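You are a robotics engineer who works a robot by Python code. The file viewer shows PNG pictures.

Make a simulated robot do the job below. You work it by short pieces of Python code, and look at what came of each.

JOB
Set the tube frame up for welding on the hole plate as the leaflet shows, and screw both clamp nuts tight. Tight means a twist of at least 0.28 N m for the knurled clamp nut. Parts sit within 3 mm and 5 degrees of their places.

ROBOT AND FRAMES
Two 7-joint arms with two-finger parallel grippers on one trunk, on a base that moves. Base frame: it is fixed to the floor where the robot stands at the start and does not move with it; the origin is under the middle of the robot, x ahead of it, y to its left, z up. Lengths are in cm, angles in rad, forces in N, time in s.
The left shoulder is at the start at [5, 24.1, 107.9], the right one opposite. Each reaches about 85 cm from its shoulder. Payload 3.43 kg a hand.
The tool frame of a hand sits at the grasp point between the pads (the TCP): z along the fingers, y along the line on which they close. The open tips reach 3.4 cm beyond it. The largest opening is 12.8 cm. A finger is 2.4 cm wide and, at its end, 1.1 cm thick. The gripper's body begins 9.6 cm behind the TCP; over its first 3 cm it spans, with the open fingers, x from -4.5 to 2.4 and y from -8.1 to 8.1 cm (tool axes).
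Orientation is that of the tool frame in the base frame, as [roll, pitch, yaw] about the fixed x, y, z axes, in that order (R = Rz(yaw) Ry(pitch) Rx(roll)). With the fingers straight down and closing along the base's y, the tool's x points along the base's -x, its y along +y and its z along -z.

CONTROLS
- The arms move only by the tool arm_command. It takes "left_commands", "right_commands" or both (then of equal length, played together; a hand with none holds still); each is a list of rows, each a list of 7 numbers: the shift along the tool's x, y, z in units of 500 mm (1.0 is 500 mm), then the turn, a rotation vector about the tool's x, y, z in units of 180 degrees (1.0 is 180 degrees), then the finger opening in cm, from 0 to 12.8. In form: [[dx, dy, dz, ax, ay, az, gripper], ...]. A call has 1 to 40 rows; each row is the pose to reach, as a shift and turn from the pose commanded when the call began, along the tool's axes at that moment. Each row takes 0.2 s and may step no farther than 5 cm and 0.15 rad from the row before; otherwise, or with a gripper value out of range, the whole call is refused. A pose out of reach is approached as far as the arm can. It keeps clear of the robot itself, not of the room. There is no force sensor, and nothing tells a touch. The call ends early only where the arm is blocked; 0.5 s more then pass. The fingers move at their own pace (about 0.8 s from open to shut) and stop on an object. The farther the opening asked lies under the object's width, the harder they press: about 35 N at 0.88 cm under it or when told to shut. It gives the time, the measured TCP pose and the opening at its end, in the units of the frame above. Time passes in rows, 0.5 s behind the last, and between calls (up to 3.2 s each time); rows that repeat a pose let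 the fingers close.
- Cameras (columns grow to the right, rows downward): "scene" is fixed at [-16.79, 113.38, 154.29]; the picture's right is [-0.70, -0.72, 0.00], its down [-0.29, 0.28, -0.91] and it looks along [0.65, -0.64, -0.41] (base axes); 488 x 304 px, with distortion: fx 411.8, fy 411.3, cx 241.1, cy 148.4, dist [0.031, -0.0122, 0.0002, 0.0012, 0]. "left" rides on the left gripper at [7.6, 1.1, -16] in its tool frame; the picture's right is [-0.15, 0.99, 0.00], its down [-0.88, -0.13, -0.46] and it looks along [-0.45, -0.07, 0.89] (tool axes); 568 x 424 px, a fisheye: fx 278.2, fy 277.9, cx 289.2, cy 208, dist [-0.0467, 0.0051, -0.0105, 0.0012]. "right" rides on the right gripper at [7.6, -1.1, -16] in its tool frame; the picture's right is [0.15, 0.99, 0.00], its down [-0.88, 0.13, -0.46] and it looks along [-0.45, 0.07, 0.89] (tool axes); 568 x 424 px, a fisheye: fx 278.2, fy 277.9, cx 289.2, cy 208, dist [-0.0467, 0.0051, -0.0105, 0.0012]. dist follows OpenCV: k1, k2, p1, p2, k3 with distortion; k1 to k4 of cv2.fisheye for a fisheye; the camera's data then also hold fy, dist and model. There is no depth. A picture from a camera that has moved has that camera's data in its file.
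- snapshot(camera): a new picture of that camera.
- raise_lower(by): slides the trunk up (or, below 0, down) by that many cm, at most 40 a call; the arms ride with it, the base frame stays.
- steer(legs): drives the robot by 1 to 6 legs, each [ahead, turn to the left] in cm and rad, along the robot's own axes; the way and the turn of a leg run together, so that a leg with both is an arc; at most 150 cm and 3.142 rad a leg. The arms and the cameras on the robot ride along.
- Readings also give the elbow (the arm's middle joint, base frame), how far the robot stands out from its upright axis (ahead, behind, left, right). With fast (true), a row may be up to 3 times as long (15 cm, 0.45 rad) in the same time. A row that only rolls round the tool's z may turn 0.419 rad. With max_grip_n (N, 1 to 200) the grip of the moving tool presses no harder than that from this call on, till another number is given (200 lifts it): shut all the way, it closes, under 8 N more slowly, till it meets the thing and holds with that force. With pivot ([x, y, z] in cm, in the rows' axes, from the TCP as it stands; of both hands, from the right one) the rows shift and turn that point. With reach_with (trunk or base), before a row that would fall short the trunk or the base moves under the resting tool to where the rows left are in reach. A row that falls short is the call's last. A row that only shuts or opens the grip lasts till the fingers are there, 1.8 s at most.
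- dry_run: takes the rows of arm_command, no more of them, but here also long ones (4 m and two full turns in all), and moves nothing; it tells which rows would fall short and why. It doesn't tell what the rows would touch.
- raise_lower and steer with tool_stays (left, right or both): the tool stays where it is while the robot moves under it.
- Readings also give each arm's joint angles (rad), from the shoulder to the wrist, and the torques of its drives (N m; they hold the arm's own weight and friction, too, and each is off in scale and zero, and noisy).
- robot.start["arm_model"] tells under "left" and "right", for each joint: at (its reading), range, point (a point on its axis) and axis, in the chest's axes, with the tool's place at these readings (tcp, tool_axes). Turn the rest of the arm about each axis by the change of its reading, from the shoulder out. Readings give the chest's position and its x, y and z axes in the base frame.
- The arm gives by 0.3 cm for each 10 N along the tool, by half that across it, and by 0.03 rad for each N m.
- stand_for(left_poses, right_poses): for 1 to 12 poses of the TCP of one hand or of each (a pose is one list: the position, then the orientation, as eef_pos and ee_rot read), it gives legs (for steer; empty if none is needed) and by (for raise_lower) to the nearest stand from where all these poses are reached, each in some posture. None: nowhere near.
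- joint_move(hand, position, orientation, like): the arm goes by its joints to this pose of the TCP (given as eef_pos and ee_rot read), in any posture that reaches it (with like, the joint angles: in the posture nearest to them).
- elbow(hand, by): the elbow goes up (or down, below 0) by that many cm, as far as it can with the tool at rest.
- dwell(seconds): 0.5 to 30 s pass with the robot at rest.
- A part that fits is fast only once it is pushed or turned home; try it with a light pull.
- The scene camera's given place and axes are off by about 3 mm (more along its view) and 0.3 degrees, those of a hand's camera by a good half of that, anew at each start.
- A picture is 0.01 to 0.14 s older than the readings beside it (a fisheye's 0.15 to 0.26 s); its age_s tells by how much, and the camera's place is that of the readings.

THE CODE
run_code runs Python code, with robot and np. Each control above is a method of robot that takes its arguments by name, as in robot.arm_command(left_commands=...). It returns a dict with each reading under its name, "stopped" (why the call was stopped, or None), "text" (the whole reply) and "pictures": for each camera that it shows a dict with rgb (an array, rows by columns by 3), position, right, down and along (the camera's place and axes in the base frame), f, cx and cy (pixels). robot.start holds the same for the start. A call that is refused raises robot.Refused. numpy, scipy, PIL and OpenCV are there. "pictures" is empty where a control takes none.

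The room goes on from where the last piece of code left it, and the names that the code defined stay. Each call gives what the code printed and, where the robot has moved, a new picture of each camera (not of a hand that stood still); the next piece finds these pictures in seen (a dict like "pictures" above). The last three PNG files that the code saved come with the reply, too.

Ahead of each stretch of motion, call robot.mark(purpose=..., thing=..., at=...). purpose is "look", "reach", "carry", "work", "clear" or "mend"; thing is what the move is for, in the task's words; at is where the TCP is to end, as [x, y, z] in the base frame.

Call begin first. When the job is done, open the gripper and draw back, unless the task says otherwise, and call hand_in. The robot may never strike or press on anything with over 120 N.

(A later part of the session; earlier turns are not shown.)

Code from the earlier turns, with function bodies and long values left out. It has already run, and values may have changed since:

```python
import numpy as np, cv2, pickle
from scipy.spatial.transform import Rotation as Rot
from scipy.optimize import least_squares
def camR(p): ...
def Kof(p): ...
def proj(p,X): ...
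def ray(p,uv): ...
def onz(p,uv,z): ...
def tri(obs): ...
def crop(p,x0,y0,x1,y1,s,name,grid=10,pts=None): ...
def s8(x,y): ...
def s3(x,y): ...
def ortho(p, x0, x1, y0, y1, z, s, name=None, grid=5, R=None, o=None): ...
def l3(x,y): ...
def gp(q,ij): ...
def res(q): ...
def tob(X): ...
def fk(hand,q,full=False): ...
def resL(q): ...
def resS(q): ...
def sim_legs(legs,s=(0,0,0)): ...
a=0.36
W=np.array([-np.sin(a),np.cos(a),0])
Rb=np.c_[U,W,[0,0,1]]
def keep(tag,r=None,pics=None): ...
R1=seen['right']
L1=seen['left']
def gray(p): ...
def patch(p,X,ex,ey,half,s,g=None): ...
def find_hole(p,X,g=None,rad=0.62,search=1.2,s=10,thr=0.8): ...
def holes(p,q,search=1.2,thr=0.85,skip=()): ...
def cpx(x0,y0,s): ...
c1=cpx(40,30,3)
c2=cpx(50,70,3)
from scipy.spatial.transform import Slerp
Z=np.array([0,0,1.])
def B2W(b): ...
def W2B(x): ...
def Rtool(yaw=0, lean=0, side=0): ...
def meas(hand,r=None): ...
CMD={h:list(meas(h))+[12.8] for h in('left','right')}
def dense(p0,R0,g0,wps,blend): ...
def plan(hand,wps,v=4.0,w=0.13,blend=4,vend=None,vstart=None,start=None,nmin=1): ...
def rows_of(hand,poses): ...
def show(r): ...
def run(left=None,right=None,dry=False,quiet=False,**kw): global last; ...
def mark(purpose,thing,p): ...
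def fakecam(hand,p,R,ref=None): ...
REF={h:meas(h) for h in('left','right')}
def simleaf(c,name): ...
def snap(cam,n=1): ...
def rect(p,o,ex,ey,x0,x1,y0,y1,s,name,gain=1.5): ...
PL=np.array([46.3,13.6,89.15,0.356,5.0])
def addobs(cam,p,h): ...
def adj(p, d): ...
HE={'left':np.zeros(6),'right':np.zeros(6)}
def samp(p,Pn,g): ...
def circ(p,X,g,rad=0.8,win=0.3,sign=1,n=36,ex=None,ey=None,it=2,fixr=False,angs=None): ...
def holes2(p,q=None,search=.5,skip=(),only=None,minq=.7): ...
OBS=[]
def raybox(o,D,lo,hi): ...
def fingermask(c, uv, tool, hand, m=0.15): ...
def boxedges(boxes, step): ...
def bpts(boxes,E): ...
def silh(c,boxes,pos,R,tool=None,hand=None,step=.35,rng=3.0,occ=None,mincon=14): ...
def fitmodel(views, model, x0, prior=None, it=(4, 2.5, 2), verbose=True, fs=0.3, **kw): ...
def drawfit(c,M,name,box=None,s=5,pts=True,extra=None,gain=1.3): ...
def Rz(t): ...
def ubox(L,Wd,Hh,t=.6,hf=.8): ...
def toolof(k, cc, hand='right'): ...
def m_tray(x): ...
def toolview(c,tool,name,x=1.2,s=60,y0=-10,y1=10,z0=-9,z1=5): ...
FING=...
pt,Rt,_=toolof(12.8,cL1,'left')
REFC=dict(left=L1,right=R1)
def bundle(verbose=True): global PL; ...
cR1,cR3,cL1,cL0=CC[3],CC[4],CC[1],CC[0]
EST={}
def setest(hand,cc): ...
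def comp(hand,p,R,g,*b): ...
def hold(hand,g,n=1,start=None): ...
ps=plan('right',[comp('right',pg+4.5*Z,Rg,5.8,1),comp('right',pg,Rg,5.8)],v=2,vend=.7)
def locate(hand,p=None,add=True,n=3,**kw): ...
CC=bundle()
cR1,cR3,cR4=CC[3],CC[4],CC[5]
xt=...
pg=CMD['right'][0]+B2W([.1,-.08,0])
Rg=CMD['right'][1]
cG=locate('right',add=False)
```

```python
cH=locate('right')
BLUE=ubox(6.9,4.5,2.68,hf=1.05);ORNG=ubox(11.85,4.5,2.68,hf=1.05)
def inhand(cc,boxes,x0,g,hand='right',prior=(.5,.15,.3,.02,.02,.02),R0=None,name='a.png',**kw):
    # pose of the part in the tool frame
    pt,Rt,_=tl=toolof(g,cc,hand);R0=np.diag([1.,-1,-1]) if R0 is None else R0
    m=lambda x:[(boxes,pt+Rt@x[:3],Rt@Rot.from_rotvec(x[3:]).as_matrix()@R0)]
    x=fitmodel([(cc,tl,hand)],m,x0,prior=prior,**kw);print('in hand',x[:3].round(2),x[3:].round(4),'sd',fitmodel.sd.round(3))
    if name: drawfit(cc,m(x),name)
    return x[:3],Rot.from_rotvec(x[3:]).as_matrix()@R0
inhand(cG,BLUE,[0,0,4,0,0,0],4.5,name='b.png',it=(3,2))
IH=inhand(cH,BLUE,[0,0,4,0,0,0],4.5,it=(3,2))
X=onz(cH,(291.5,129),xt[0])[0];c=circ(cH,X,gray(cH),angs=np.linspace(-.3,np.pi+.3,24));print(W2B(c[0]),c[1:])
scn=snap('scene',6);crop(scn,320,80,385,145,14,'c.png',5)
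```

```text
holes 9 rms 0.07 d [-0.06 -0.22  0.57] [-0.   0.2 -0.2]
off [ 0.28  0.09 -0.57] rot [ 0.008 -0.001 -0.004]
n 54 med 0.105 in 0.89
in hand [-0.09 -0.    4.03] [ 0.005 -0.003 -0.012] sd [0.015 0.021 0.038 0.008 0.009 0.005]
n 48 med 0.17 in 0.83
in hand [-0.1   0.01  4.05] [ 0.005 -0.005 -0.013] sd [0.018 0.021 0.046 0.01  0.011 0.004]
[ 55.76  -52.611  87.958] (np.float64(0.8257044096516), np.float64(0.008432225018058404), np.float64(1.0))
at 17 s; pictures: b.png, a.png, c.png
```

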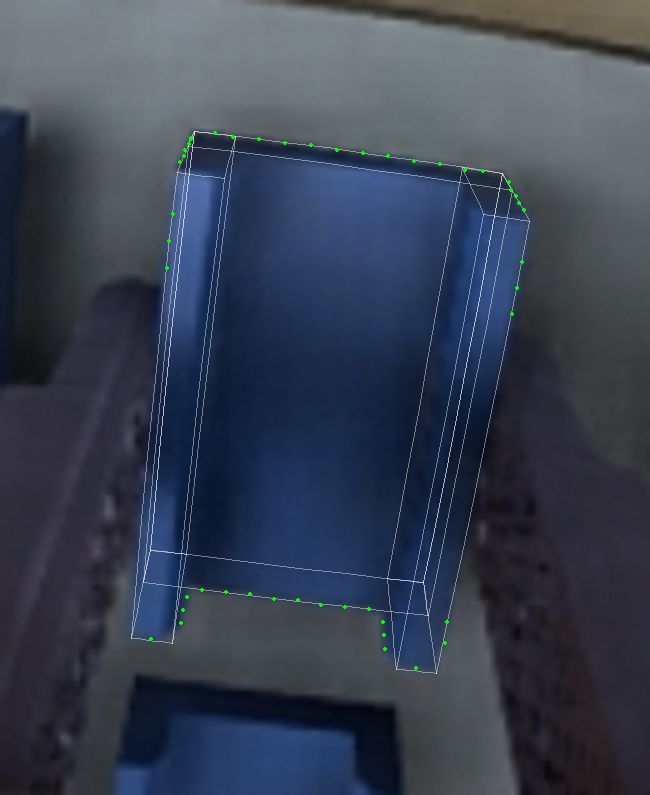

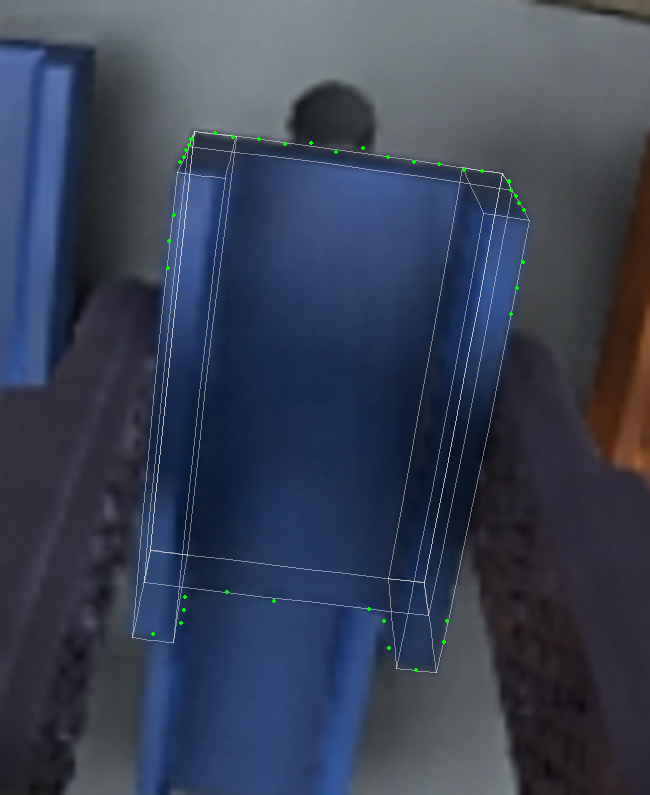

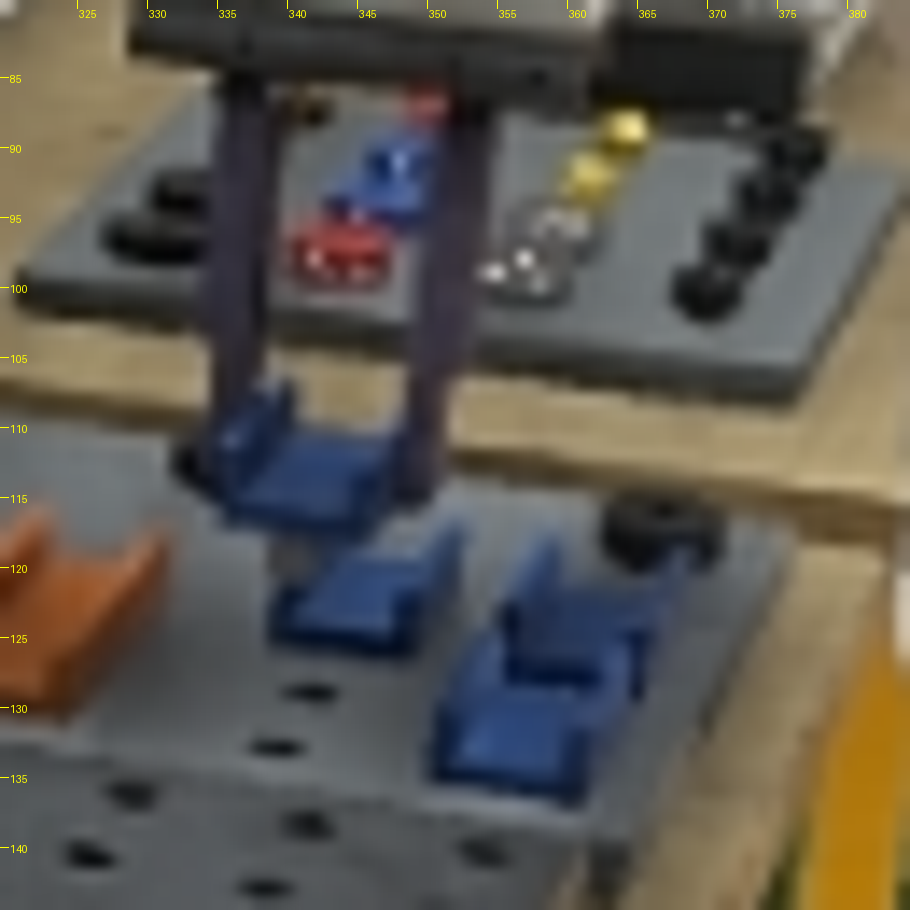

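```python
OBS.pop()
print(seen['right']['age_s'],cH['age_s'])
last=robot.dwell(seconds=0.5);show(last)
cH=locate('right',add=False)
```

```text
0.236 0.236
left B [ 60.87   2.65 135.73] err [ 0.1  -0.08 -0.01] rot err [0. 0. 0.] grip 12.82 q [2.623, 0.365, -1.991, 1.117, -0.696, 2.012, -2.402] tau [10.5, -0.37, 3.6, -4.01, -0.08, 0.11, 0.08]
right B [ 55.83 -55.21  99.09] err [ 0.26 -0.02  0.03] rot err [ 0.003 -0.003 -0.004] grip 4.5 q [1.778, 1.504, -1.691, 2.037, -1.518, 1.644, -1.023] tau [7.06, -2.41, 6.85, 0.03, -0.03, -0.02, 0.07]
t 17.9 stopped None chest [23.6, -5.83, 119.77]
holes 11 rms 0.03 d [-0.12  0.04  0.05] [-0.4 -0.3 -0.2]
off [ 0.25  0.08 -0.01] rot [ 0.007 -0.002 -0.004]
at 18 s; pictures: scene
```

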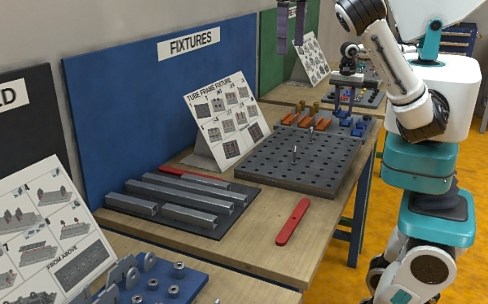

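```python
addobs('right',snap('right',3),locate.h)
LOOSE={4,5}
def bundle(verbose=True,use=None):
    global PL
    idx=list(range(len(OBS))) if use is None else use;n=len(idx)
    def f(x):
        q=np.r_[x[:4],5.0];he={'left':x[4:10],'right':x[10:16]};out=[]
        for k,i in enumerate(idx):
            c,p,h=OBS[i];d=x[16+6*k:22+6*k];cc=adj(adj(p,he[c]),d)
            out.append((proj(cc,gp(q,list(h)))-np.array(list(h.values()))).ravel()/0.15)
            out.append(d/np.array([.06]*3+[.001]*3)/(4 if i in LOOSE else 1))
        for c in he:
            out.append(he[c]/np.array([.15]*3+[.003]*3));cc=adj(REFC[c],he[c]);pm,Rm=REF[c]
            for uv,t in FING[c]: out.append((proj(cc,pm+Rm@t)[0]-uv)/np.array([.3,.6]))
        return np.concatenate(out)
    r=least_squares(f,np.r_[PL[:4],HE['left'],HE['right'],np.zeros(6*n)],loss='soft_l1',f_scale=2,x_scale='jac',max_nfev=12)
    x=r.x;PL=np.r_[x[:4],5.0];HE['left']=x[4:10];HE['right']=x[10:16]
    sd=np.sqrt(np.diag(np.linalg.inv(r.jac.T@r.jac)))
    if verbose:
        print('plate',PL.round(4),sd[:4]);print('HE L',x[4:7],x[7:10]*1e3,'R',x[10:13],x[13:16]*1e3,'rms',r.fun.std())
        for k in range(max(0,n-4),n): print(idx[k],OBS[idx[k]][0],len(OBS[idx[k]][2]),x[16+6*k:19+6*k],x[19+6*k:22+6*k]*1e3)
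    return {i:adj(adj(OBS[i][1],HE[OBS[i][0]]),x[16+6*k:22+6*k]) for k,i in enumerate(idx)}
CC=bundle();cR1,cR3,cR4,cH,cL1=CC[3],CC[4],CC[5],CC[6],CC[1]
xt=fitmodel([(cR3,toolof(9,cR3),'right'),(cR1,toolof(12.8,cR1),'right'),(cR4,toolof(5.8,cR4),'right')],m_tray,xt,prior=[1,.05]+[1]*21);print(xt)
for nm,l,r_ in (('stud L top',c1(521,329),c2(857,428)),('stud R top',c1(290,381),c2(543,381))):
    X,e=tri([(cL1,l),(cR1,r_)]);print(nm,W2B(X),e)
setest('right',cH)
IH=inhand(cH,BLUE,[0,0,4,0,0,0],4.5,it=(3,2),name=None,prior=(.5,.1,.3,.004,.01,.004))
def soft(ps):
    # ease the last step over two rows
    (p0,R0,g0),(p1,R1_,g1)=ps[-2],ps[-1]
    return ps[:-1]+[(p0+.9*(p1-p0),Slerp([0,1],Rot.from_matrix([R0,R1_]))(.9).as_matrix(),g1),ps[-1]]
def toolfor(ppos,pR,ih):
    Rt=pR@ih[1].T;return ppos-Rt@ih[0],Rt
def slot(i,j,yaw,dz=0): return gp(PL,[(i,j)])[0]+dz*Z,Rz(PL[3]+np.radians(yaw))
pt,Rt=toolfor(*slot(5,2.5,90,3.2),IH);print(W2B(pt),Rot.from_matrix(Rt@CMD['right'][1].T).as_rotvec())
ps=soft(plan('right',[(B2W([71,-46,101]),CMD['right'][1],3.3,12),comp('right',pt+3*Z-4*W,Rt,3.3,4),comp('right',pt,Rt,3.3)],vend=.7))
r=run(right=ps,dry=True)
if 'every row' in r['text']:
    mark("carry","blue saddle",pt);run(right=ps)
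```

```text
plate [46.258 13.58  89.147  0.358  5.   ] [0.059 0.038 0.09  0.001]
HE L [-0.246  0.027  0.01 ] [-2.156 -0.065  0.757] R [ 0.004 -0.125  0.199] [ 0.262  4.103 -4.08 ] rms 0.6046270385152549
3 right 56 [ 0.027  0.018 -0.034] [ 0.607  0.486 -0.293]
4 right 14 [ 0.196 -0.13   0.106] [-6.675  1.022  0.289]
5 right 8 [-0.019  0.027  0.046] [ 0.242 -1.666 -0.914]
6 right 11 [-0.046  0.026  0.084] [-0.518 -0.226 -0.227]
n 1381 med 0.152 in 0.91
[ 87.826   0.358   6.912   4.538   2.725   1.079  11.904   4.549   2.646  48.883 -55.055  55.834 -55.071  48.859 -64.518  55.812 -64.543  64.186 -57.583
  71.962 -57.609  79.68  -57.607]
stud L top [ 63.244 -13.684  96.656] [array([-0.2,  0.5]), array([ 0.4, -0.5])]
stud R top [ 62.87  -33.256  96.935] [array([-0.1,  0.3]), array([ 0.2, -0.3])]
off [ 0.32  0.08 -0.04] rot [ 0.007 -0.002 -0.004]
n 47 med 0.174 in 0.85
in hand [-0.1  -0.02  4.03] [ 0.002 -0.005 -0.006] sd [0.016 0.014 0.046 0.006 0.01  0.003]
[ 73.069 -16.047  96.378] [ 0.01  -0.003  0.003]
16 rows: every row is in reach
left B [ 60.88   2.65 135.73] err [ 0.1  -0.07 -0.01] rot err [0. 0. 0.] grip 12.82 q [2.623, 0.363, -1.991, 1.11, -0.696, 2.016, -2.403] tau [10.19, -0.04, 3.57, -3.71, -0.08, 0.11, 0.09]
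right B [ 72.96 -16.15  96.59] err [ 0.21 -0.02  0.17] rot err [-0.004 -0.005 -0.005] grip 4.5 q [1.644, 0.152, -1.676, 1.196, -1.477, 1.513, -0.527] tau [16.72, -0.08, 6.85, -0.54, 0.05, 0.04, -0.01]
t 21.3 stopped None chest [23.64, -5.81, 119.64]
at 21 s; pictures: scene, right
```

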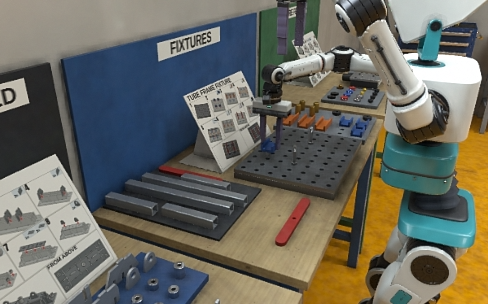

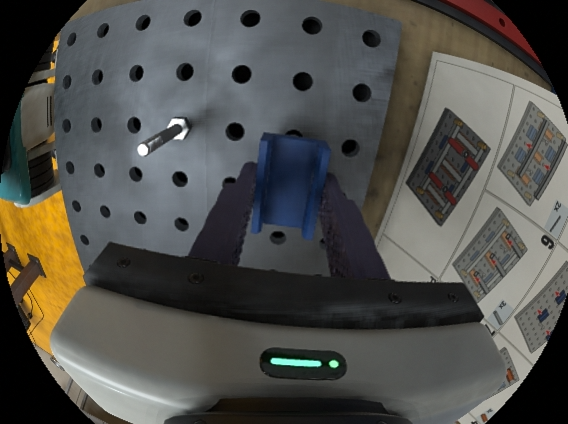

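```python
cc=locate('right');CC=bundle();cc=CC[len(OBS)-1];setest('right',cc)
IH=inhand(cc,BLUE,[-.1,0,4.03,0,0,0],4.5,it=(3,2),prior=(.5,.1,.3,.004,.01,.004))
def parterr(cc,ih,tgt,hand='right'):
    pt,Rt,_=toolof(0,cc,hand);pp=pt+Rt@ih[0];pR=Rt@ih[1]
    e=W2B(pp-tgt[0]);er=Rb.T@Rot.from_matrix(pR@tgt[1].T).as_rotvec();print('part err',e.round(2),'rot',er.round(4));return e,er
parterr(cc,IH,slot(5,2.5,90))
ortho(cc,55,85,-32,0,PL[2],30,'b.png',R=Rb,o=np.zeros(3),grid=1)
```

```text
holes 28 rms 0.05 d [-0.02 -0.04  0.02] [-0.4 -0.5 -1.6]
off [0.23 0.15 0.07] rot [-0.002 -0.001 -0.005]
plate [46.276 13.579 89.15   0.358  5.   ] [0.049 0.035 0.084 0.001]
HE L [-0.244  0.027  0.016] [-2.3   -0.201  0.972] R [ 0.009 -0.131  0.205] [-0.108  3.718 -4.357] rms 0.5819356341931035
4 right 14 [ 0.195 -0.114  0.1  ] [-6.411  1.226  0.788]
5 right 8 [-0.021  0.04   0.038] [ 0.344 -1.473 -0.424]
6 right 11 [-0.041  0.038  0.07 ] [-0.531 -0.199  0.085]
7 right 28 [-0.017 -0.023  0.015] [-0.129 -0.264 -1.056]
off [0.25 0.14 0.08] rot [-0.002 -0.002 -0.005]
n 54 med 0.137 in 0.81
in hand [-0.08 -0.01  4.02] [-0.001 -0.002 -0.01 ] sd [0.016 0.012 0.038 0.004 0.008 0.003]
part err [-0.08  0.05  3.33] rot [-0.006 -0.004  0.004]
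at 21 s; pictures: a.png, b.png
```

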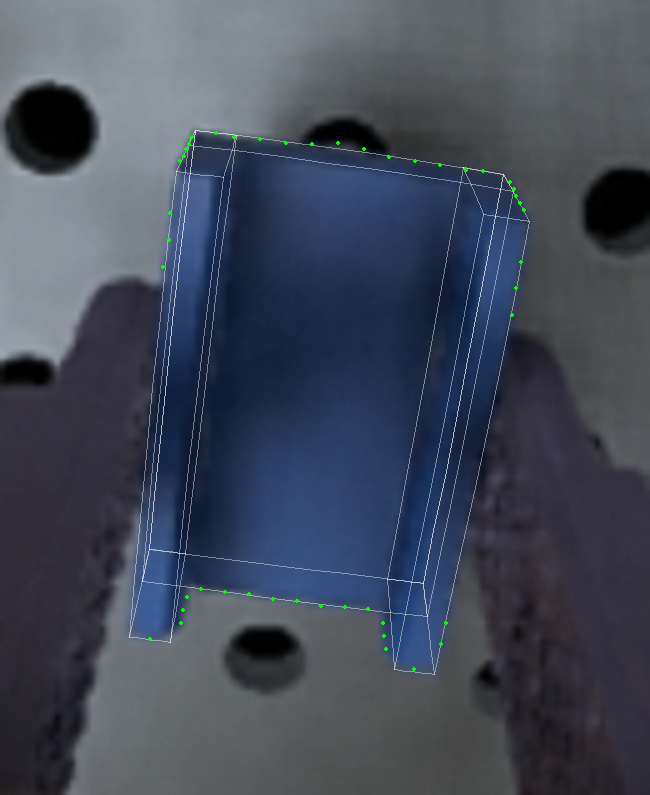

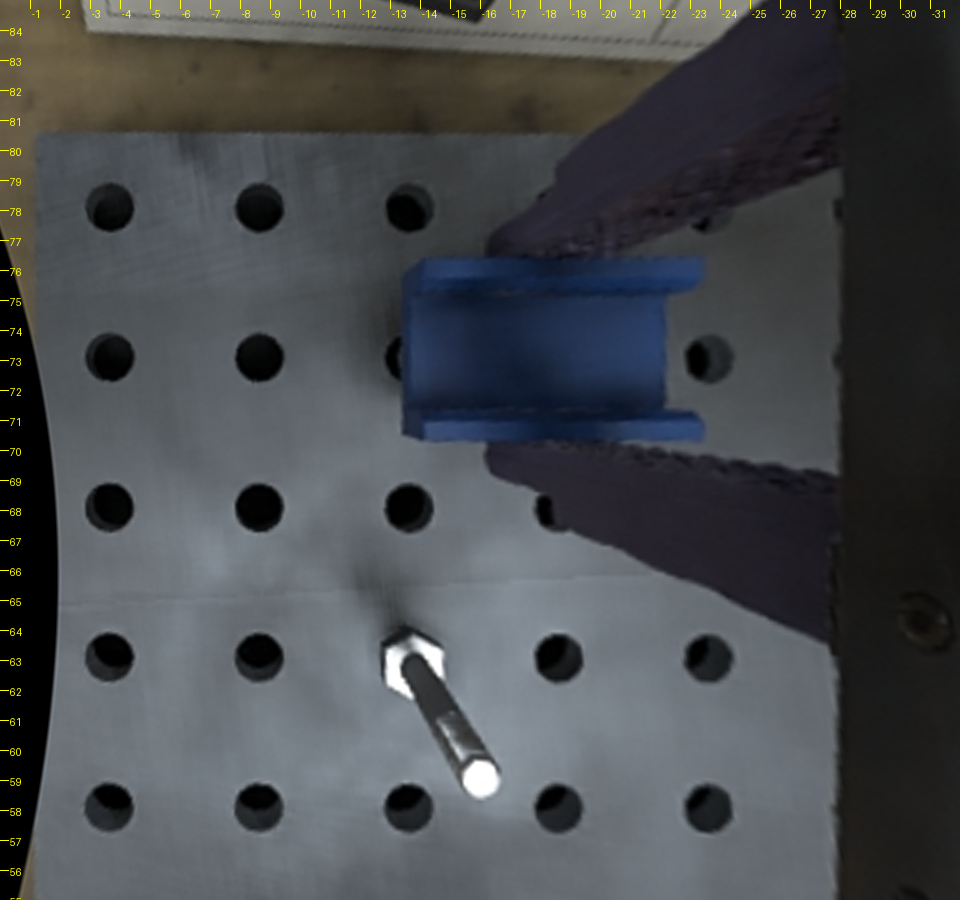

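```python
tg=slot(5,2.5,90)
pt,Rt=toolfor(*tg,IH)
ps=soft(plan('right',[comp('right',pt+2.3*Z,Rt,3.3,.3),comp('right',pt-.15*Z,Rt,3.3)],v=.8,vend=.5))
mark("carry","blue saddle",pt);run(right=ps)
cc=locate('right',add=False)
IH2=inhand(cc,BLUE,np.r_[IH[0],0,0,0],4.5,it=(3,2),prior=(.5,.1,.3,.004,.01,.004));parterr(cc,IH2,tg)
```

```text
left B [ 60.84   2.67 135.74] err [ 0.06 -0.06  0.  ] rot err [0. 0. 0.] grip 12.82 q [2.623, 0.363, -1.991, 1.112, -0.696, 2.016, -2.403] tau [10.44, 0.12, 3.42, -3.55, -0.1, 0.02, 0.1]
right B [ 72.99 -16.1   93.39] err [0.15 0.1  0.45] rot err [-0.    -0.006 -0.001] grip 4.5 q [1.59, 0.157, -1.696, 1.194, -1.506, 1.461, -0.531] tau [12.59, -0.54, 4.39, 0.34, 0.33, 0.35, -0.05]
t 22.7 stopped None chest [23.6, -5.81, 119.65]
holes 24 rms 0.07 d [-0.06  0.06 -0.  ] [-0.3  0.2  0.7]
off [0.19 0.19 0.43] rot [ 0.002 -0.005 -0.001]
n 54 med 0.17 in 0.85
in hand [-0.09 -0.01  4.03] [-0.001 -0.003 -0.01 ] sd [0.015 0.012 0.036 0.004 0.008 0.003]
part err [-0.04  0.06  0.19] rot [ 0.002 -0.003  0.003]
at 23 s; pictures: scene, right, a.png
```

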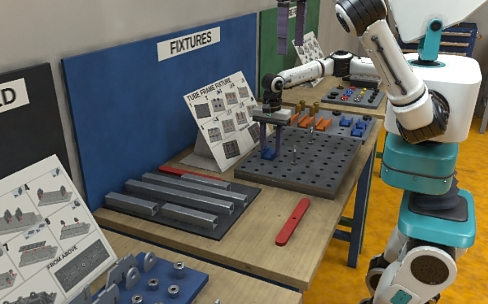

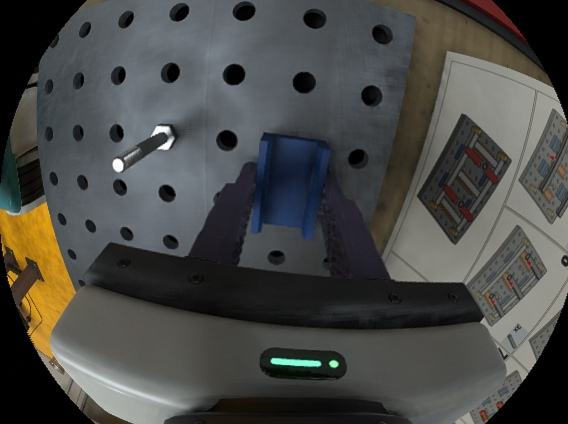

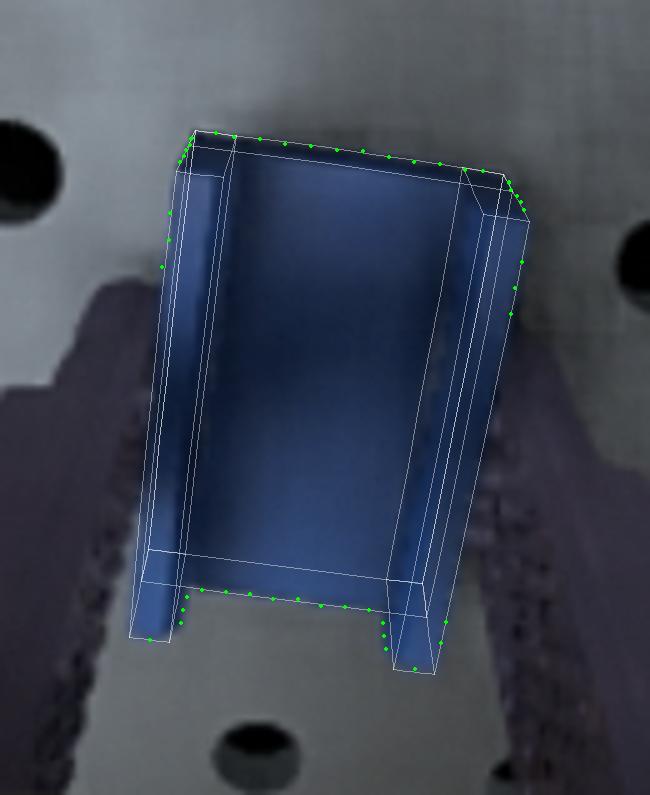

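```python
p0,R0_,g0=CMD['right'];mark("work","blue saddle",p0)
run(right=[(p0-.25*Z,R0_,g0),(p0-.5*Z,R0_,g0)])
cc=locate('right',add=False);IH2=inhand(cc,BLUE,np.r_[IH[0],0,0,0],4.5,it=(3,2),prior=(.5,.1,.3,.004,.01,.004),name=None);parterr(cc,IH2,tg)
run(right=[(p0+.1*Z,R0_,g0),(p0+.55*Z,R0_,g0)])
cc=locate('right',add=False);IH2=inhand(cc,BLUE,np.r_[IH[0],0,0,0],4.5,it=(3,2),prior=(.5,.1,.3,.004,.01,.004),name=None);parterr(cc,IH2,tg)
```

```text
left B [ 60.75   2.69 135.64] err [-0.02 -0.03 -0.1 ] rot err [ 0.    -0.002 -0.   ] grip 12.82 q [2.623, 0.363, -1.991, 1.112, -0.696, 2.016, -2.403] tau [10.31, -0.04, 3.54, -3.46, -0.09, 0.09, 0.08]
right B [ 73.   -16.11  93.38] err [0.16 0.09 0.94] rot err [-0.    -0.006 -0.001] grip 4.5 q [1.588, 0.154, -1.696, 1.187, -1.506, 1.461, -0.536] tau [7.09, -1.17, 1.3, 0.53, 0.16, -0.27, 0.03]
t 23.4 stopped None chest [23.58, -5.92, 119.73]
holes 24 rms 0.06 d [-0.04  0.06 -0.01] [-0.5 -1.2  0.6]
off [0.2  0.2  0.93] rot [ 0.001 -0.003 -0.001]
n 54 med 0.136 in 0.85
in hand [-0.09 -0.01  4.02] [-0.001 -0.004 -0.009] sd [0.015 0.012 0.037 0.004 0.008 0.003]
part err [-0.04  0.07  0.2 ] rot [ 0.001 -0.001  0.003]
left B [ 60.87   2.65 135.65] err [ 0.1  -0.08 -0.09] rot err [0. 0. 0.] grip 12.82 q [2.623, 0.361, -1.991, 1.108, -0.696, 2.018, -2.405] tau [10.61, -0.75, 3.4, -3.73, -0.11, 0.06, 0.09]
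right B [ 73.15 -16.21  93.55] err [ 0.31 -0.01  0.06] rot err [-0.002 -0.004 -0.001] grip 4.5 q [1.593, 0.157, -1.695, 1.194, -1.504, 1.464, -0.532] tau [17.47, 0.24, 6.75, 0.23, 0.15, 0.18, 0.04]
t 24.3 stopped None chest [23.7, -5.85, 119.59]
holes 24 rms 0.07 d [-0.02 -0.09  0.16] [1.2 1.1 0.9]
off [ 0.2   0.2  -0.13] rot [ 0.001 -0.004 -0.001]
n 54 med 0.134 in 0.85
in hand [-0.09 -0.    4.02] [-0.002 -0.004 -0.011] sd [0.015 0.012 0.038 0.005 0.008 0.003]
part err [-0.04  0.07  0.19] rot [ 0.001 -0.003  0.005]
at 24 s; pictures: scene
```

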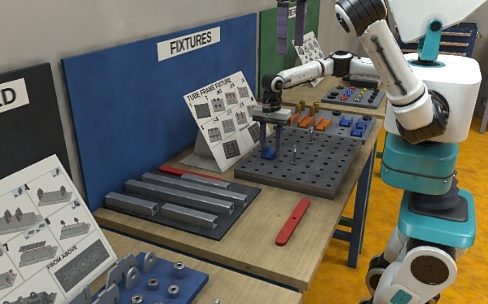

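```python
cS=cc
# in-hand picture on the plate (seated) and the same grip in the tray give the model's scale
mS=lambda x:[(ubox(x[2],x[3],x[4],hf=x[5]),np.r_[x[0],x[1],PL[2]],Rz(x[6]))]
tp=slot(5,2.5,90)[0]
xs=fitmodel([(cS,toolof(4.5,cS),'right')],mS,[tp[0],tp[1],6.95,4.55,2.72,1.08,PL[3]+np.pi/2],prior=[1,1,.3,.3,.3,.3,.05]);print(xs,W2B(np.r_[xs[:2],0]-np.r_[tp[:2],0]),fitmodel.sd)
print('tray fit',xt[:9])
# tray top from its own edges
def m_tr(x): return [([([0,0,-2],[38,-x[3],0])],B2W([x[0],x[1],x[2]]),Rz(x[4]))]
m_tr=lambda x:[([([0,-x[3],-x[5]],[x[6],0,0])],B2W([x[0],x[1],x[2]]),Rz(x[4]))]
CC=bundle(False)
vs=[(CC[3],toolof(12.8,CC[3]),'right'),(CC[4],toolof(9,CC[4]),'right'),(CC[5],toolof(5.8,CC[5]),'right'),(CC[6],toolof(4.5,CC[6]),'right'),(CC[1],toolof(12.8,CC[1],'left'),'left')]
xr=fitmodel(vs,m_tr,[44.95,-49.6,87.9,30.5,.358,2,38.5],prior=[1,1,1,2,.05,1,2],step=1);print(xr,fitmodel.sd)
drawfit(vs[1][0],m_tr(xr),'a.png');drawfit(vs[0][0],m_tr(xr),'b.png')
```

```text
n 58 med 0.12 in 0.9
[74.067 10.617  6.965  4.549  2.64   1.044  1.939] [-0.011 -0.015  0.   ] [0.018 0.028 0.056 0.018 0.087 0.102 0.004]
tray fit [87.826  0.358  6.912  4.538  2.725  1.079 11.904  4.549  2.646]
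n 383 med 0.28 in 0.79
[ 44.958 -49.857  88.004  31.98    0.358   2.753  38.382] [0.023 0.013 0.058 0.066 0.    0.08  0.076]
at 24 s; pictures: a.png, b.png
```

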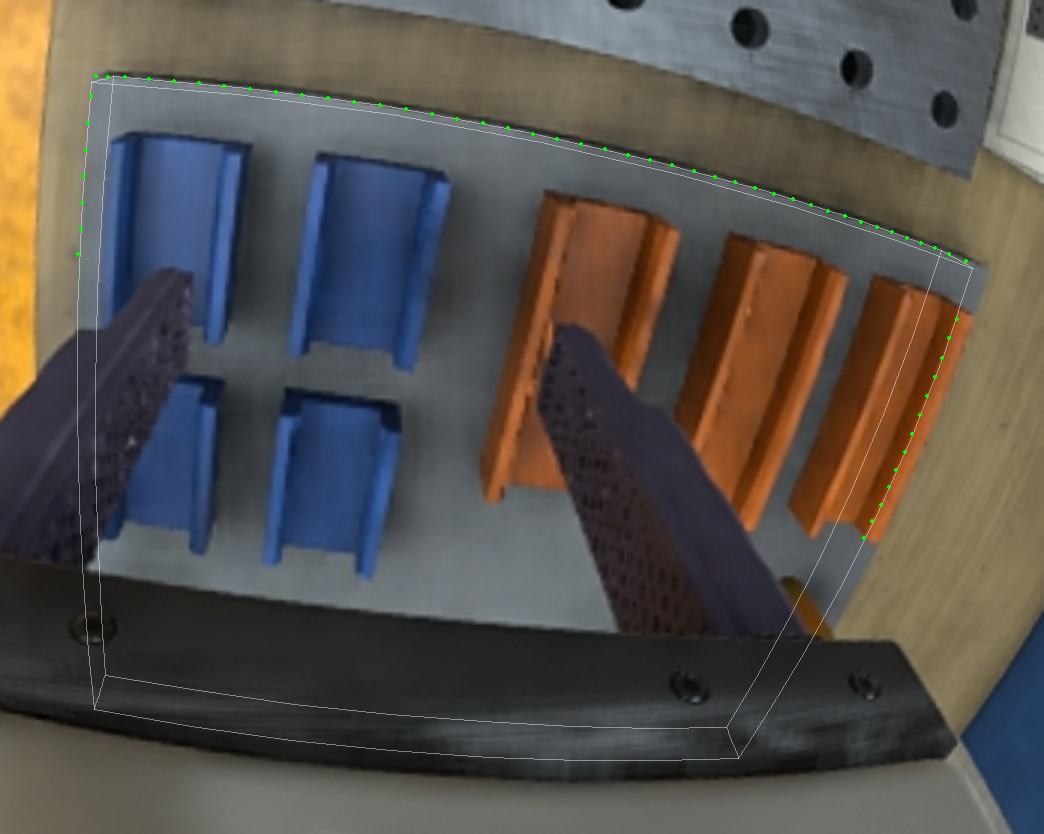

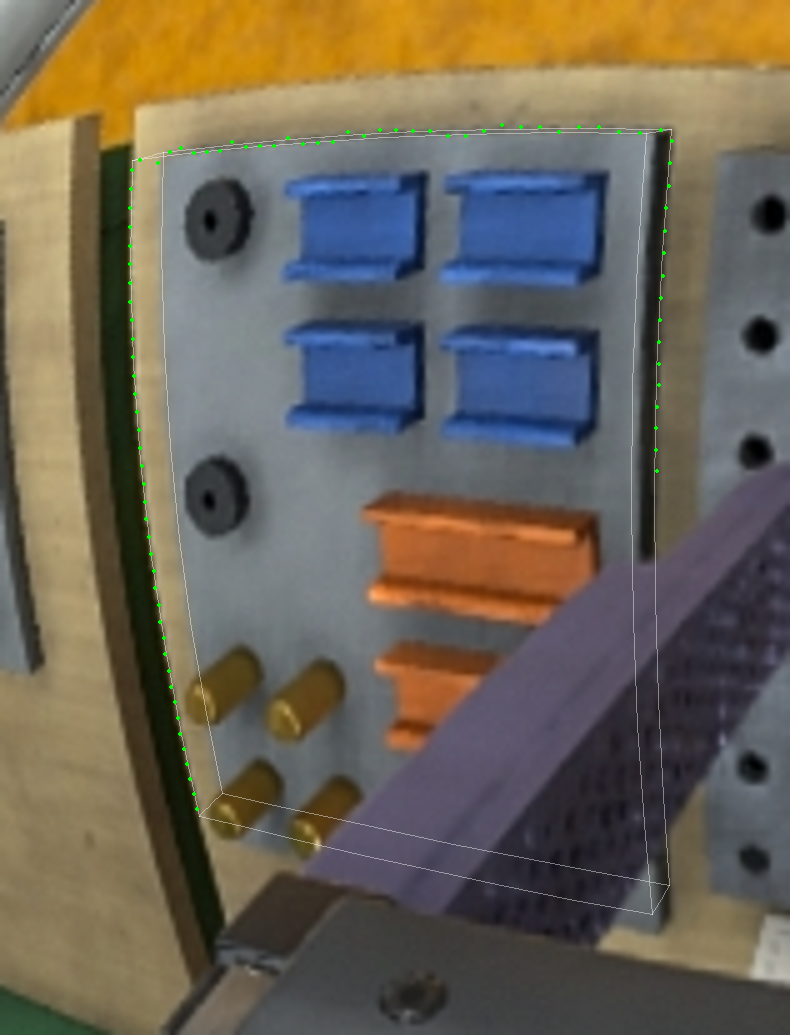

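```python
BLUE=ubox(6.965,4.55,2.66,hf=1.05)
def setoff(hand,o,r): EST[hand]=(B2W(o),Rot.from_rotvec(Rb@np.array(r,float)).as_matrix())
TRAYZ=87.85
def traypose(i): return B2W([xt[9+2*i],xt[10+2*i],TRAYZ+4.15]),Rtool(-90+np.degrees(PL[3]-a))
p0,R0_,_=CMD['right'];mark("work","blue saddle",p0-.4*Z)
run(right=[(p0-.4*Z,R0_,3.3),(p0-.4*Z,R0_,5.8)],quiet=True)
setoff('right',[.2,.1,0],[.004,-.002,.002])
pg,Rg=traypose(3);p0=CMD['right'][0]
ps=soft(plan('right',[(p0+7.5*Z,R0_,5.8,4),(B2W([71,-46,101.5]),R0_,5.8,12),comp('right',pg+8*Z,Rg,5.8,4),comp('right',pg,Rg,5.8)],vend=.7))
r=run(right=ps,dry=True)
print(last['right_gripper_width'])
if 'every row' in r['text']:
    mark("reach","blue saddle",pg);run(right=ps)
    cc=locate('right');inhand(cc,BLUE,[0,0,4.15,0,0,0],5.8,it=(4,3,2))
```

```text
20 rows: every row is in reach
5.83
left B [ 60.86   2.64 135.64] err [ 0.09 -0.09 -0.1 ] rot err [0. 0. 0.] grip 12.82 q [2.621, 0.372, -1.993, 1.131, -0.696, 2.004, -2.398] tau [10.49, -0.77, 3.55, -3.81, -0.08, 0.11, 0.09]
right B [ 55.71 -64.67  92.11] err [ 0.1  -0.03  0.11] rot err [-0.001 -0.003 -0.002] grip 5.83 q [1.585, 1.593, -1.724, 1.812, -1.611, 1.435, -1.342] tau [5.96, 0.36, 6.56, -0.05, -0.08, -0.04, 0.02]
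t 29.4 stopped None chest [23.68, -5.97, 120.16]
holes 0
off [0.3  0.17 0.04] rot [-0.001 -0.002 -0.002]
n 82 med 0.157 in 0.89
in hand [-0.15 -0.09  4.36] [ 0.004  0.011 -0.006] sd [0.013 0.018 0.032 0.008 0.009 0.003]
at 29 s; pictures: scene, right, a.png
```

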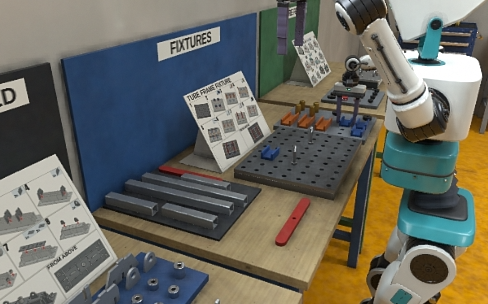

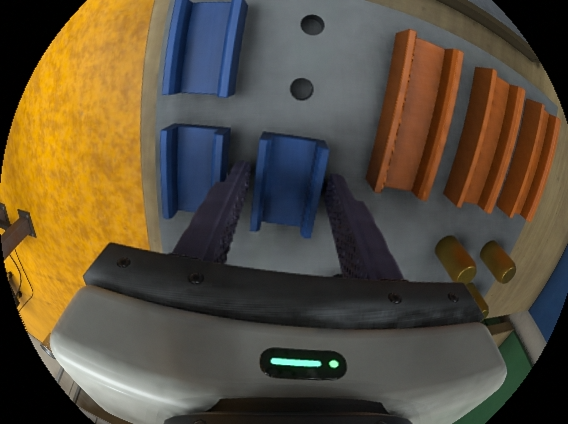

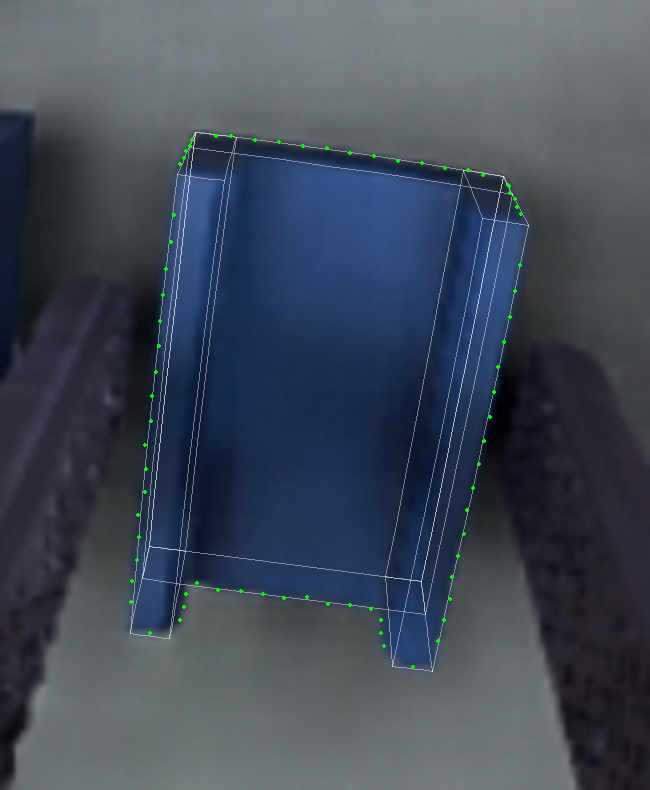

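```python
cD=cc
def gripit(hand,g,shift=(0,0,0),n=2,**kw):
    p,R,_=CMD[hand];p=p+R@np.array(shift,float)
    r=run(**{hand:[(p,R,g)]*n},quiet=True,**kw);print('grip',r[hand+'_gripper_width']);return r[hand+'_gripper_width']
def hover_measure(tg,boxes,x0,g,hand='right',**kw):
    cc=locate(hand);ih=inhand(cc,boxes,x0,g,hand=hand,it=(3,2),prior=(.5,.1,.3,.004,.01,.004),**kw);e=parterr(cc,ih,tg,hand);return cc,ih,e
def insert(tg,ih,thing,hand='right',press=.25,h0=2.3,v=.8):
    pt,Rt=toolfor(*tg,ih);g=CMD[hand][2]
    ps=soft(plan(hand,[comp(hand,pt+h0*Z,Rt,g,.3),comp(hand,pt-press*Z,Rt,g)],v=v,vend=.5))
    mark("carry",thing,pt);return run(**{hand:ps})
mark("reach","blue saddle",CMD['right'][0])
w=gripit('right',3.3,(-.08,-.08,0))
assert 4.3<w<4.7
IH=(np.array([-.07,0,4.36]),np.diag([1.,-1,-1]))
tg=slot(5,5.5,90);pt,Rt=toolfor(tg[0]+3.2*Z,tg[1],IH);setoff('right',[.22,.14,.08],[0,-.003,-.004]);p0,R0_,_=CMD['right']
ps=soft(plan('right',[(p0+7.5*Z,R0_,3.3,3.5),(B2W([70,-49,101]),R0_,3.3,10),comp('right',pt+3*Z-3*W,Rt,3.3,3),comp('right',pt,Rt,3.3)],vend=.7,vstart=.6))
r=run(right=ps,dry=True)
if 'every row' in r['text']:
    mark("carry","blue saddle",pt);run(right=ps)
    cc,IH,e=hover_measure(tg,BLUE,np.r_[IH[0],0,0,0],4.5)
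```

```text
grip 4.53
16 rows: every row is in reach
left B [ 60.88   2.64 135.63] err [ 0.11 -0.08 -0.11] rot err [0. 0. 0.] grip 12.82 q [2.621, 0.361, -1.99, 1.108, -0.698, 2.019, -2.403] tau [10.28, -0.59, 3.62, -3.63, -0.08, 0.07, 0.09]
right B [ 73.03 -31.34  96.56] err [ 0.21 -0.13 -0.07] rot err [ 0.003 -0.004  0.002] grip 4.53 q [1.66, 0.569, -1.688, 1.445, -1.487, 1.51, -0.705] tau [16.12, 0.38, 7.24, 0.0, -0.07, -0.08, 0.08]
t 33.6 stopped None chest [23.69, -5.87, 119.64]
holes 27 rms 0.07 d [ 0.06  0.21 -0.11] [ 0.3 -1.6 -0.1]
off [ 0.29 -0.19  0.28] rot [ 0.003 -0.002  0.   ]
n 55 med 0.173 in 0.84
in hand [-0.    0.    4.25] [ 0.     0.008 -0.005] sd [0.015 0.013 0.037 0.004 0.01  0.004]
part err [ 0.06 -0.25  3.51] rot [0.011 0.001 0.009]
at 34 s; pictures: scene, right, a.png
```

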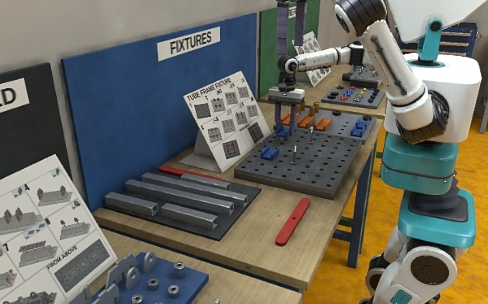

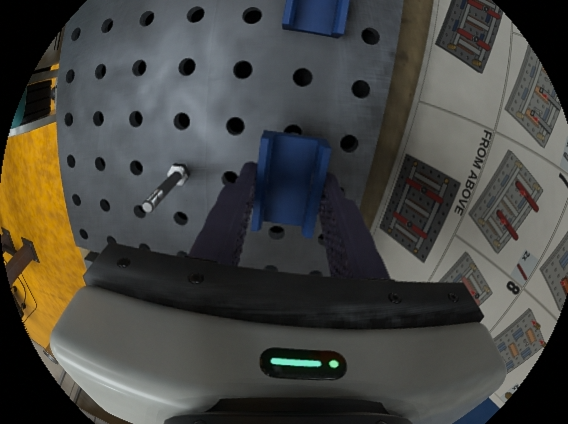

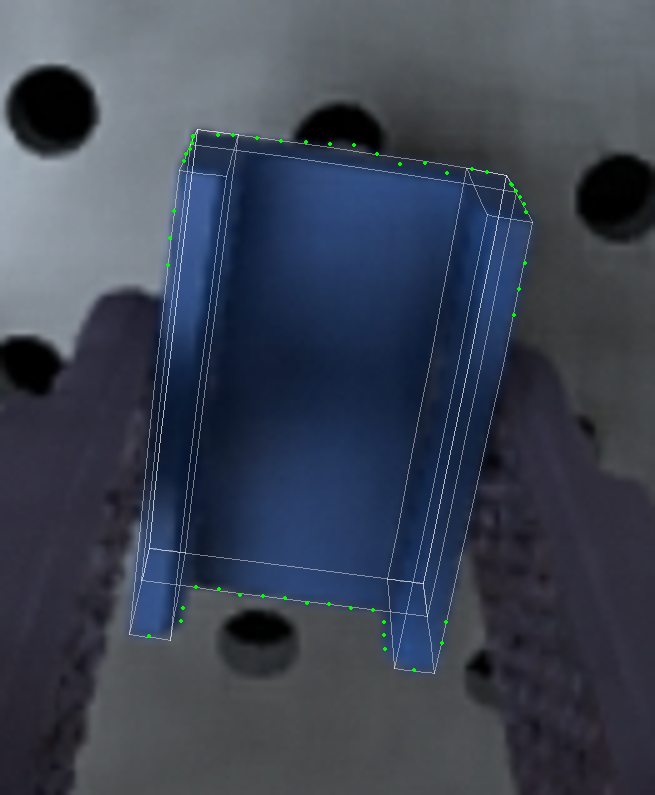

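```python
LOOSE.add(len(OBS)-1)
def soft(ps):
    (p0,R0,g0),(p1,R1_,g1)=ps[-2],ps[-1];sl=Slerp([0,1],Rot.from_matrix([R0,R1_]))
    return ps[:-1]+[(p0+f*(p1-p0),sl(f).as_matrix(),g1) for f in(.8,.98)]+[ps[-1]]
last=robot.dwell(seconds=.5)
cc,IH,e=hover_measure(tg,BLUE,np.r_[IH[0],0,0,0],4.5,name=None)
if np.abs(e[0][:2]).max()<.5:
    insert(tg,IH,"blue saddle")
    cc,IH2,e=hover_measure(tg,BLUE,np.r_[IH[0],0,0,0],4.5)
```

```text
holes 27 rms 0.06 d [ 0.06 -0.14  0.07] [ 1.7 -1.3 -0. ]
off [ 0.25  0.03 -0.01] rot [ 0.006 -0.002  0.   ]
n 55 med 0.181 in 0.84
in hand [-0.02 -0.    4.26] [ 0.     0.007 -0.005] sd [0.015 0.013 0.037 0.004 0.009 0.004]
part err [ 0.03 -0.03  3.2 ] rot [0.013 0.001 0.009]
left B [ 60.78   2.76 135.79] err [0.   0.03 0.05] rot err [0. 0. 0.] grip 12.82 q [2.621, 0.363, -1.99, 1.108, -0.698, 2.018, -2.403] tau [10.32, 0.26, 3.56, -3.78, -0.1, 0.12, 0.08]
right B [ 73.06 -31.18  93.5 ] err [ 0.27 -0.05  0.32] rot err [ 0.004 -0.004  0.001] grip 4.53 q [1.609, 0.555, -1.712, 1.438, -1.531, 1.463, -0.686] tau [14.0, -1.2, 6.22, 0.63, 0.29, -0.72, 0.13]
t 35.7 stopped None chest [23.65, -5.92, 119.65]
holes 22 rms 0.08 d [ 0.08 -0.05 -0.07] [ 0.  -6.1 -1.5]
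off [0.27 0.09 0.28] rot [0.004 0.001 0.   ]
n 56 med 0.161 in 0.88
in hand [-0.   -0.    4.23] [-0.     0.018 -0.004] sd [0.017 0.013 0.045 0.004 0.011 0.004]
part err [0.   0.07 0.07] rot [ 0.009  0.003 -0.001]
at 36 s; pictures: scene, right, a.png
```

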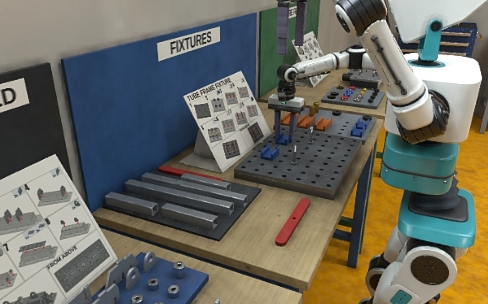

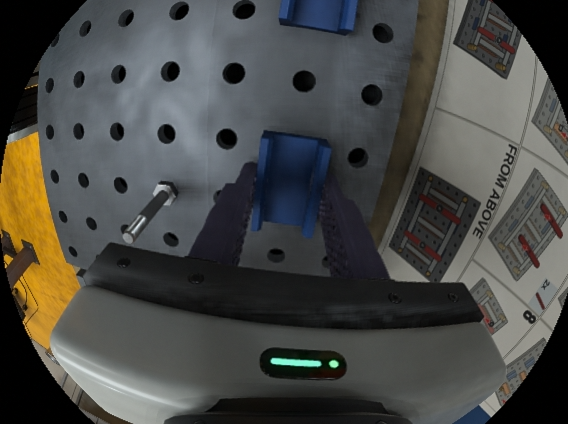

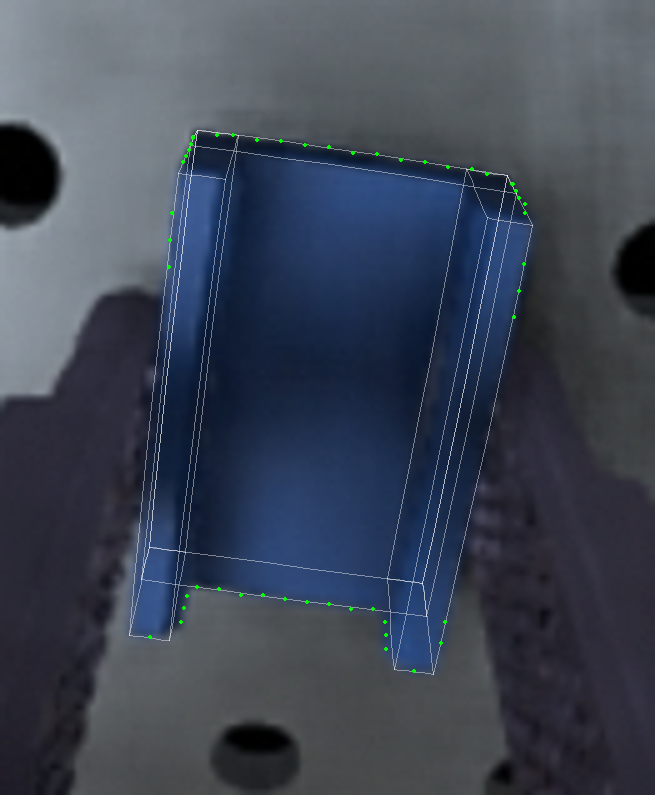

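```python
def release(hand,g,thing,up=0.15):
    p,R,_=CMD[hand];mark("clear",thing,p)
    r=run(**{hand:[(p+up*Z,R,g)]*2},quiet=True);print('released',r[hand+'_gripper_width']);assert r[hand+'_gripper_width']>g-.3
def go(hand,ps,purpose,thing,**kw):
    r=run(**{hand:ps},dry=True);assert 'every row' in r['text']
    mark(purpose,thing,ps[-1][0]);r=run(**{hand:ps},**kw);assert not r['stopped'];return r
def hover_measure(tg,boxes,x0,g,hand='right',**kw):
    cc=locate(hand);ih=inhand(cc,boxes,x0,g,hand=hand,it=(3,2),prior=(.5,.1,.3,.003,.004,.003),**kw);e=parterr(cc,ih,tg,hand);return cc,ih,e
TRAYZ=87.8
release('right',5.8,"blue saddle")
setoff('right',[.2,.1,0],[.002,-.002,0])
pg,Rg=traypose(0);p0,R0_,_=CMD['right']
go('right',soft(plan('right',[(p0+7*Z,R0_,5.8,3.5),(B2W([69,-46,101.5]),R0_,5.8,8),comp('right',pg+8*Z,Rg,5.8,4),comp('right',pg,Rg,5.8)],vend=.7)),"reach","blue saddle")
cc=locate('right');ih=inhand(cc,BLUE,[0,0,4.15,0,0,0],5.8,it=(4,3,2),name=None)
assert np.abs(ih[0]-[0,0,4.15]).max()<.4
w=gripit('right',3.3,(ih[0][0],ih[0][1],0));assert 4.3<w<4.7
IH=(np.array([0,0,ih[0][2]]),np.diag([1.,-1,-1]))
tg=slot(1,2.5,90);pt,Rt=toolfor(tg[0]+3.2*Z,tg[1],IH);setoff('right',[.2,.1,.05],[0,-.003,0]);p0,R0_,_=CMD['right']
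go('right',soft(plan('right',[(p0+7.5*Z,R0_,3.3,3.5),comp('right',pt+3*Z-3*W,Rt,3.3,3),comp('right',pt,Rt,3.3)],vend=.7,vstart=.6)),"carry","blue saddle")
cc,IH,e=hover_measure(tg,BLUE,np.r_[IH[0],0,0,0],4.5)
```

```text
released 5.82
17 rows: every row is in reach
left B [ 60.81   2.82 135.71] err [ 0.04  0.09 -0.03] rot err [0. 0. 0.] grip 12.82 q [2.621, 0.363, -1.99, 1.112, -0.698, 2.016, -2.403] tau [10.4, -0.56, 3.72, -3.85, -0.08, 0.1, 0.05]
right B [ 48.83 -55.05  91.8 ] err [ 0.14  0.11 -0.15] rot err [-0.003  0.001 -0.003] grip 5.82 q [1.583, 1.712, -1.745, 2.26, -1.677, 1.452, -1.011] tau [4.0, -0.42, 5.68, 0.89, -0.07, -0.02, 0.1]
t 40.1 stopped None chest [23.7, -5.92, 119.71]
holes 5 rms 0.02 d [-0.02  0.06 -0.03] [-0.1 -0.4  0.5]
off [0.27 0.18 0.  ] rot [-0.     0.002 -0.004]
n 75 med 0.164 in 0.93
in hand [-0.11 -0.09  4.15] [-0.003  0.011 -0.005] sd [0.014 0.018 0.034 0.008 0.009 0.003]
grip 4.53
17 rows: every row is in reach
left B [ 60.82   2.81 135.71] err [ 0.04  0.09 -0.03] rot err [0. 0. 0.] grip 12.82 q [2.621, 0.365, -1.99, 1.114, -0.698, 2.016, -2.402] tau [10.42, -0.12, 3.59, -3.65, -0.08, 0.1, 0.1]
right B [ 53.06 -16.27  96.57] err [ 0.19 -0.07  0.12] rot err [ 0.    -0.004  0.006] grip 4.55 q [1.695, 0.326, -1.676, 2.033, -1.494, 1.463, 0.124] tau [12.14, 0.24, 7.04, -0.38, -0.06, -0.03, 0.06]
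t 44.4 stopped None chest [23.71, -5.92, 119.75]
holes 23 rms 0.06 d [-0.11  0.08  0.05] [-0.3  0.5  0.5]
off [0.2  0.06 0.15] rot [-0.001 -0.002  0.004]
n 53 med 0.167 in 0.81
in hand [-0.01  0.02  4.03] [ 0.     0.001 -0.009] sd [0.012 0.01  0.034 0.003 0.004 0.003]
part err [ 0.01 -0.05  3.43] rot [0.001 0.001 0.013]
at 44 s; pictures: scene, right, a.png
```

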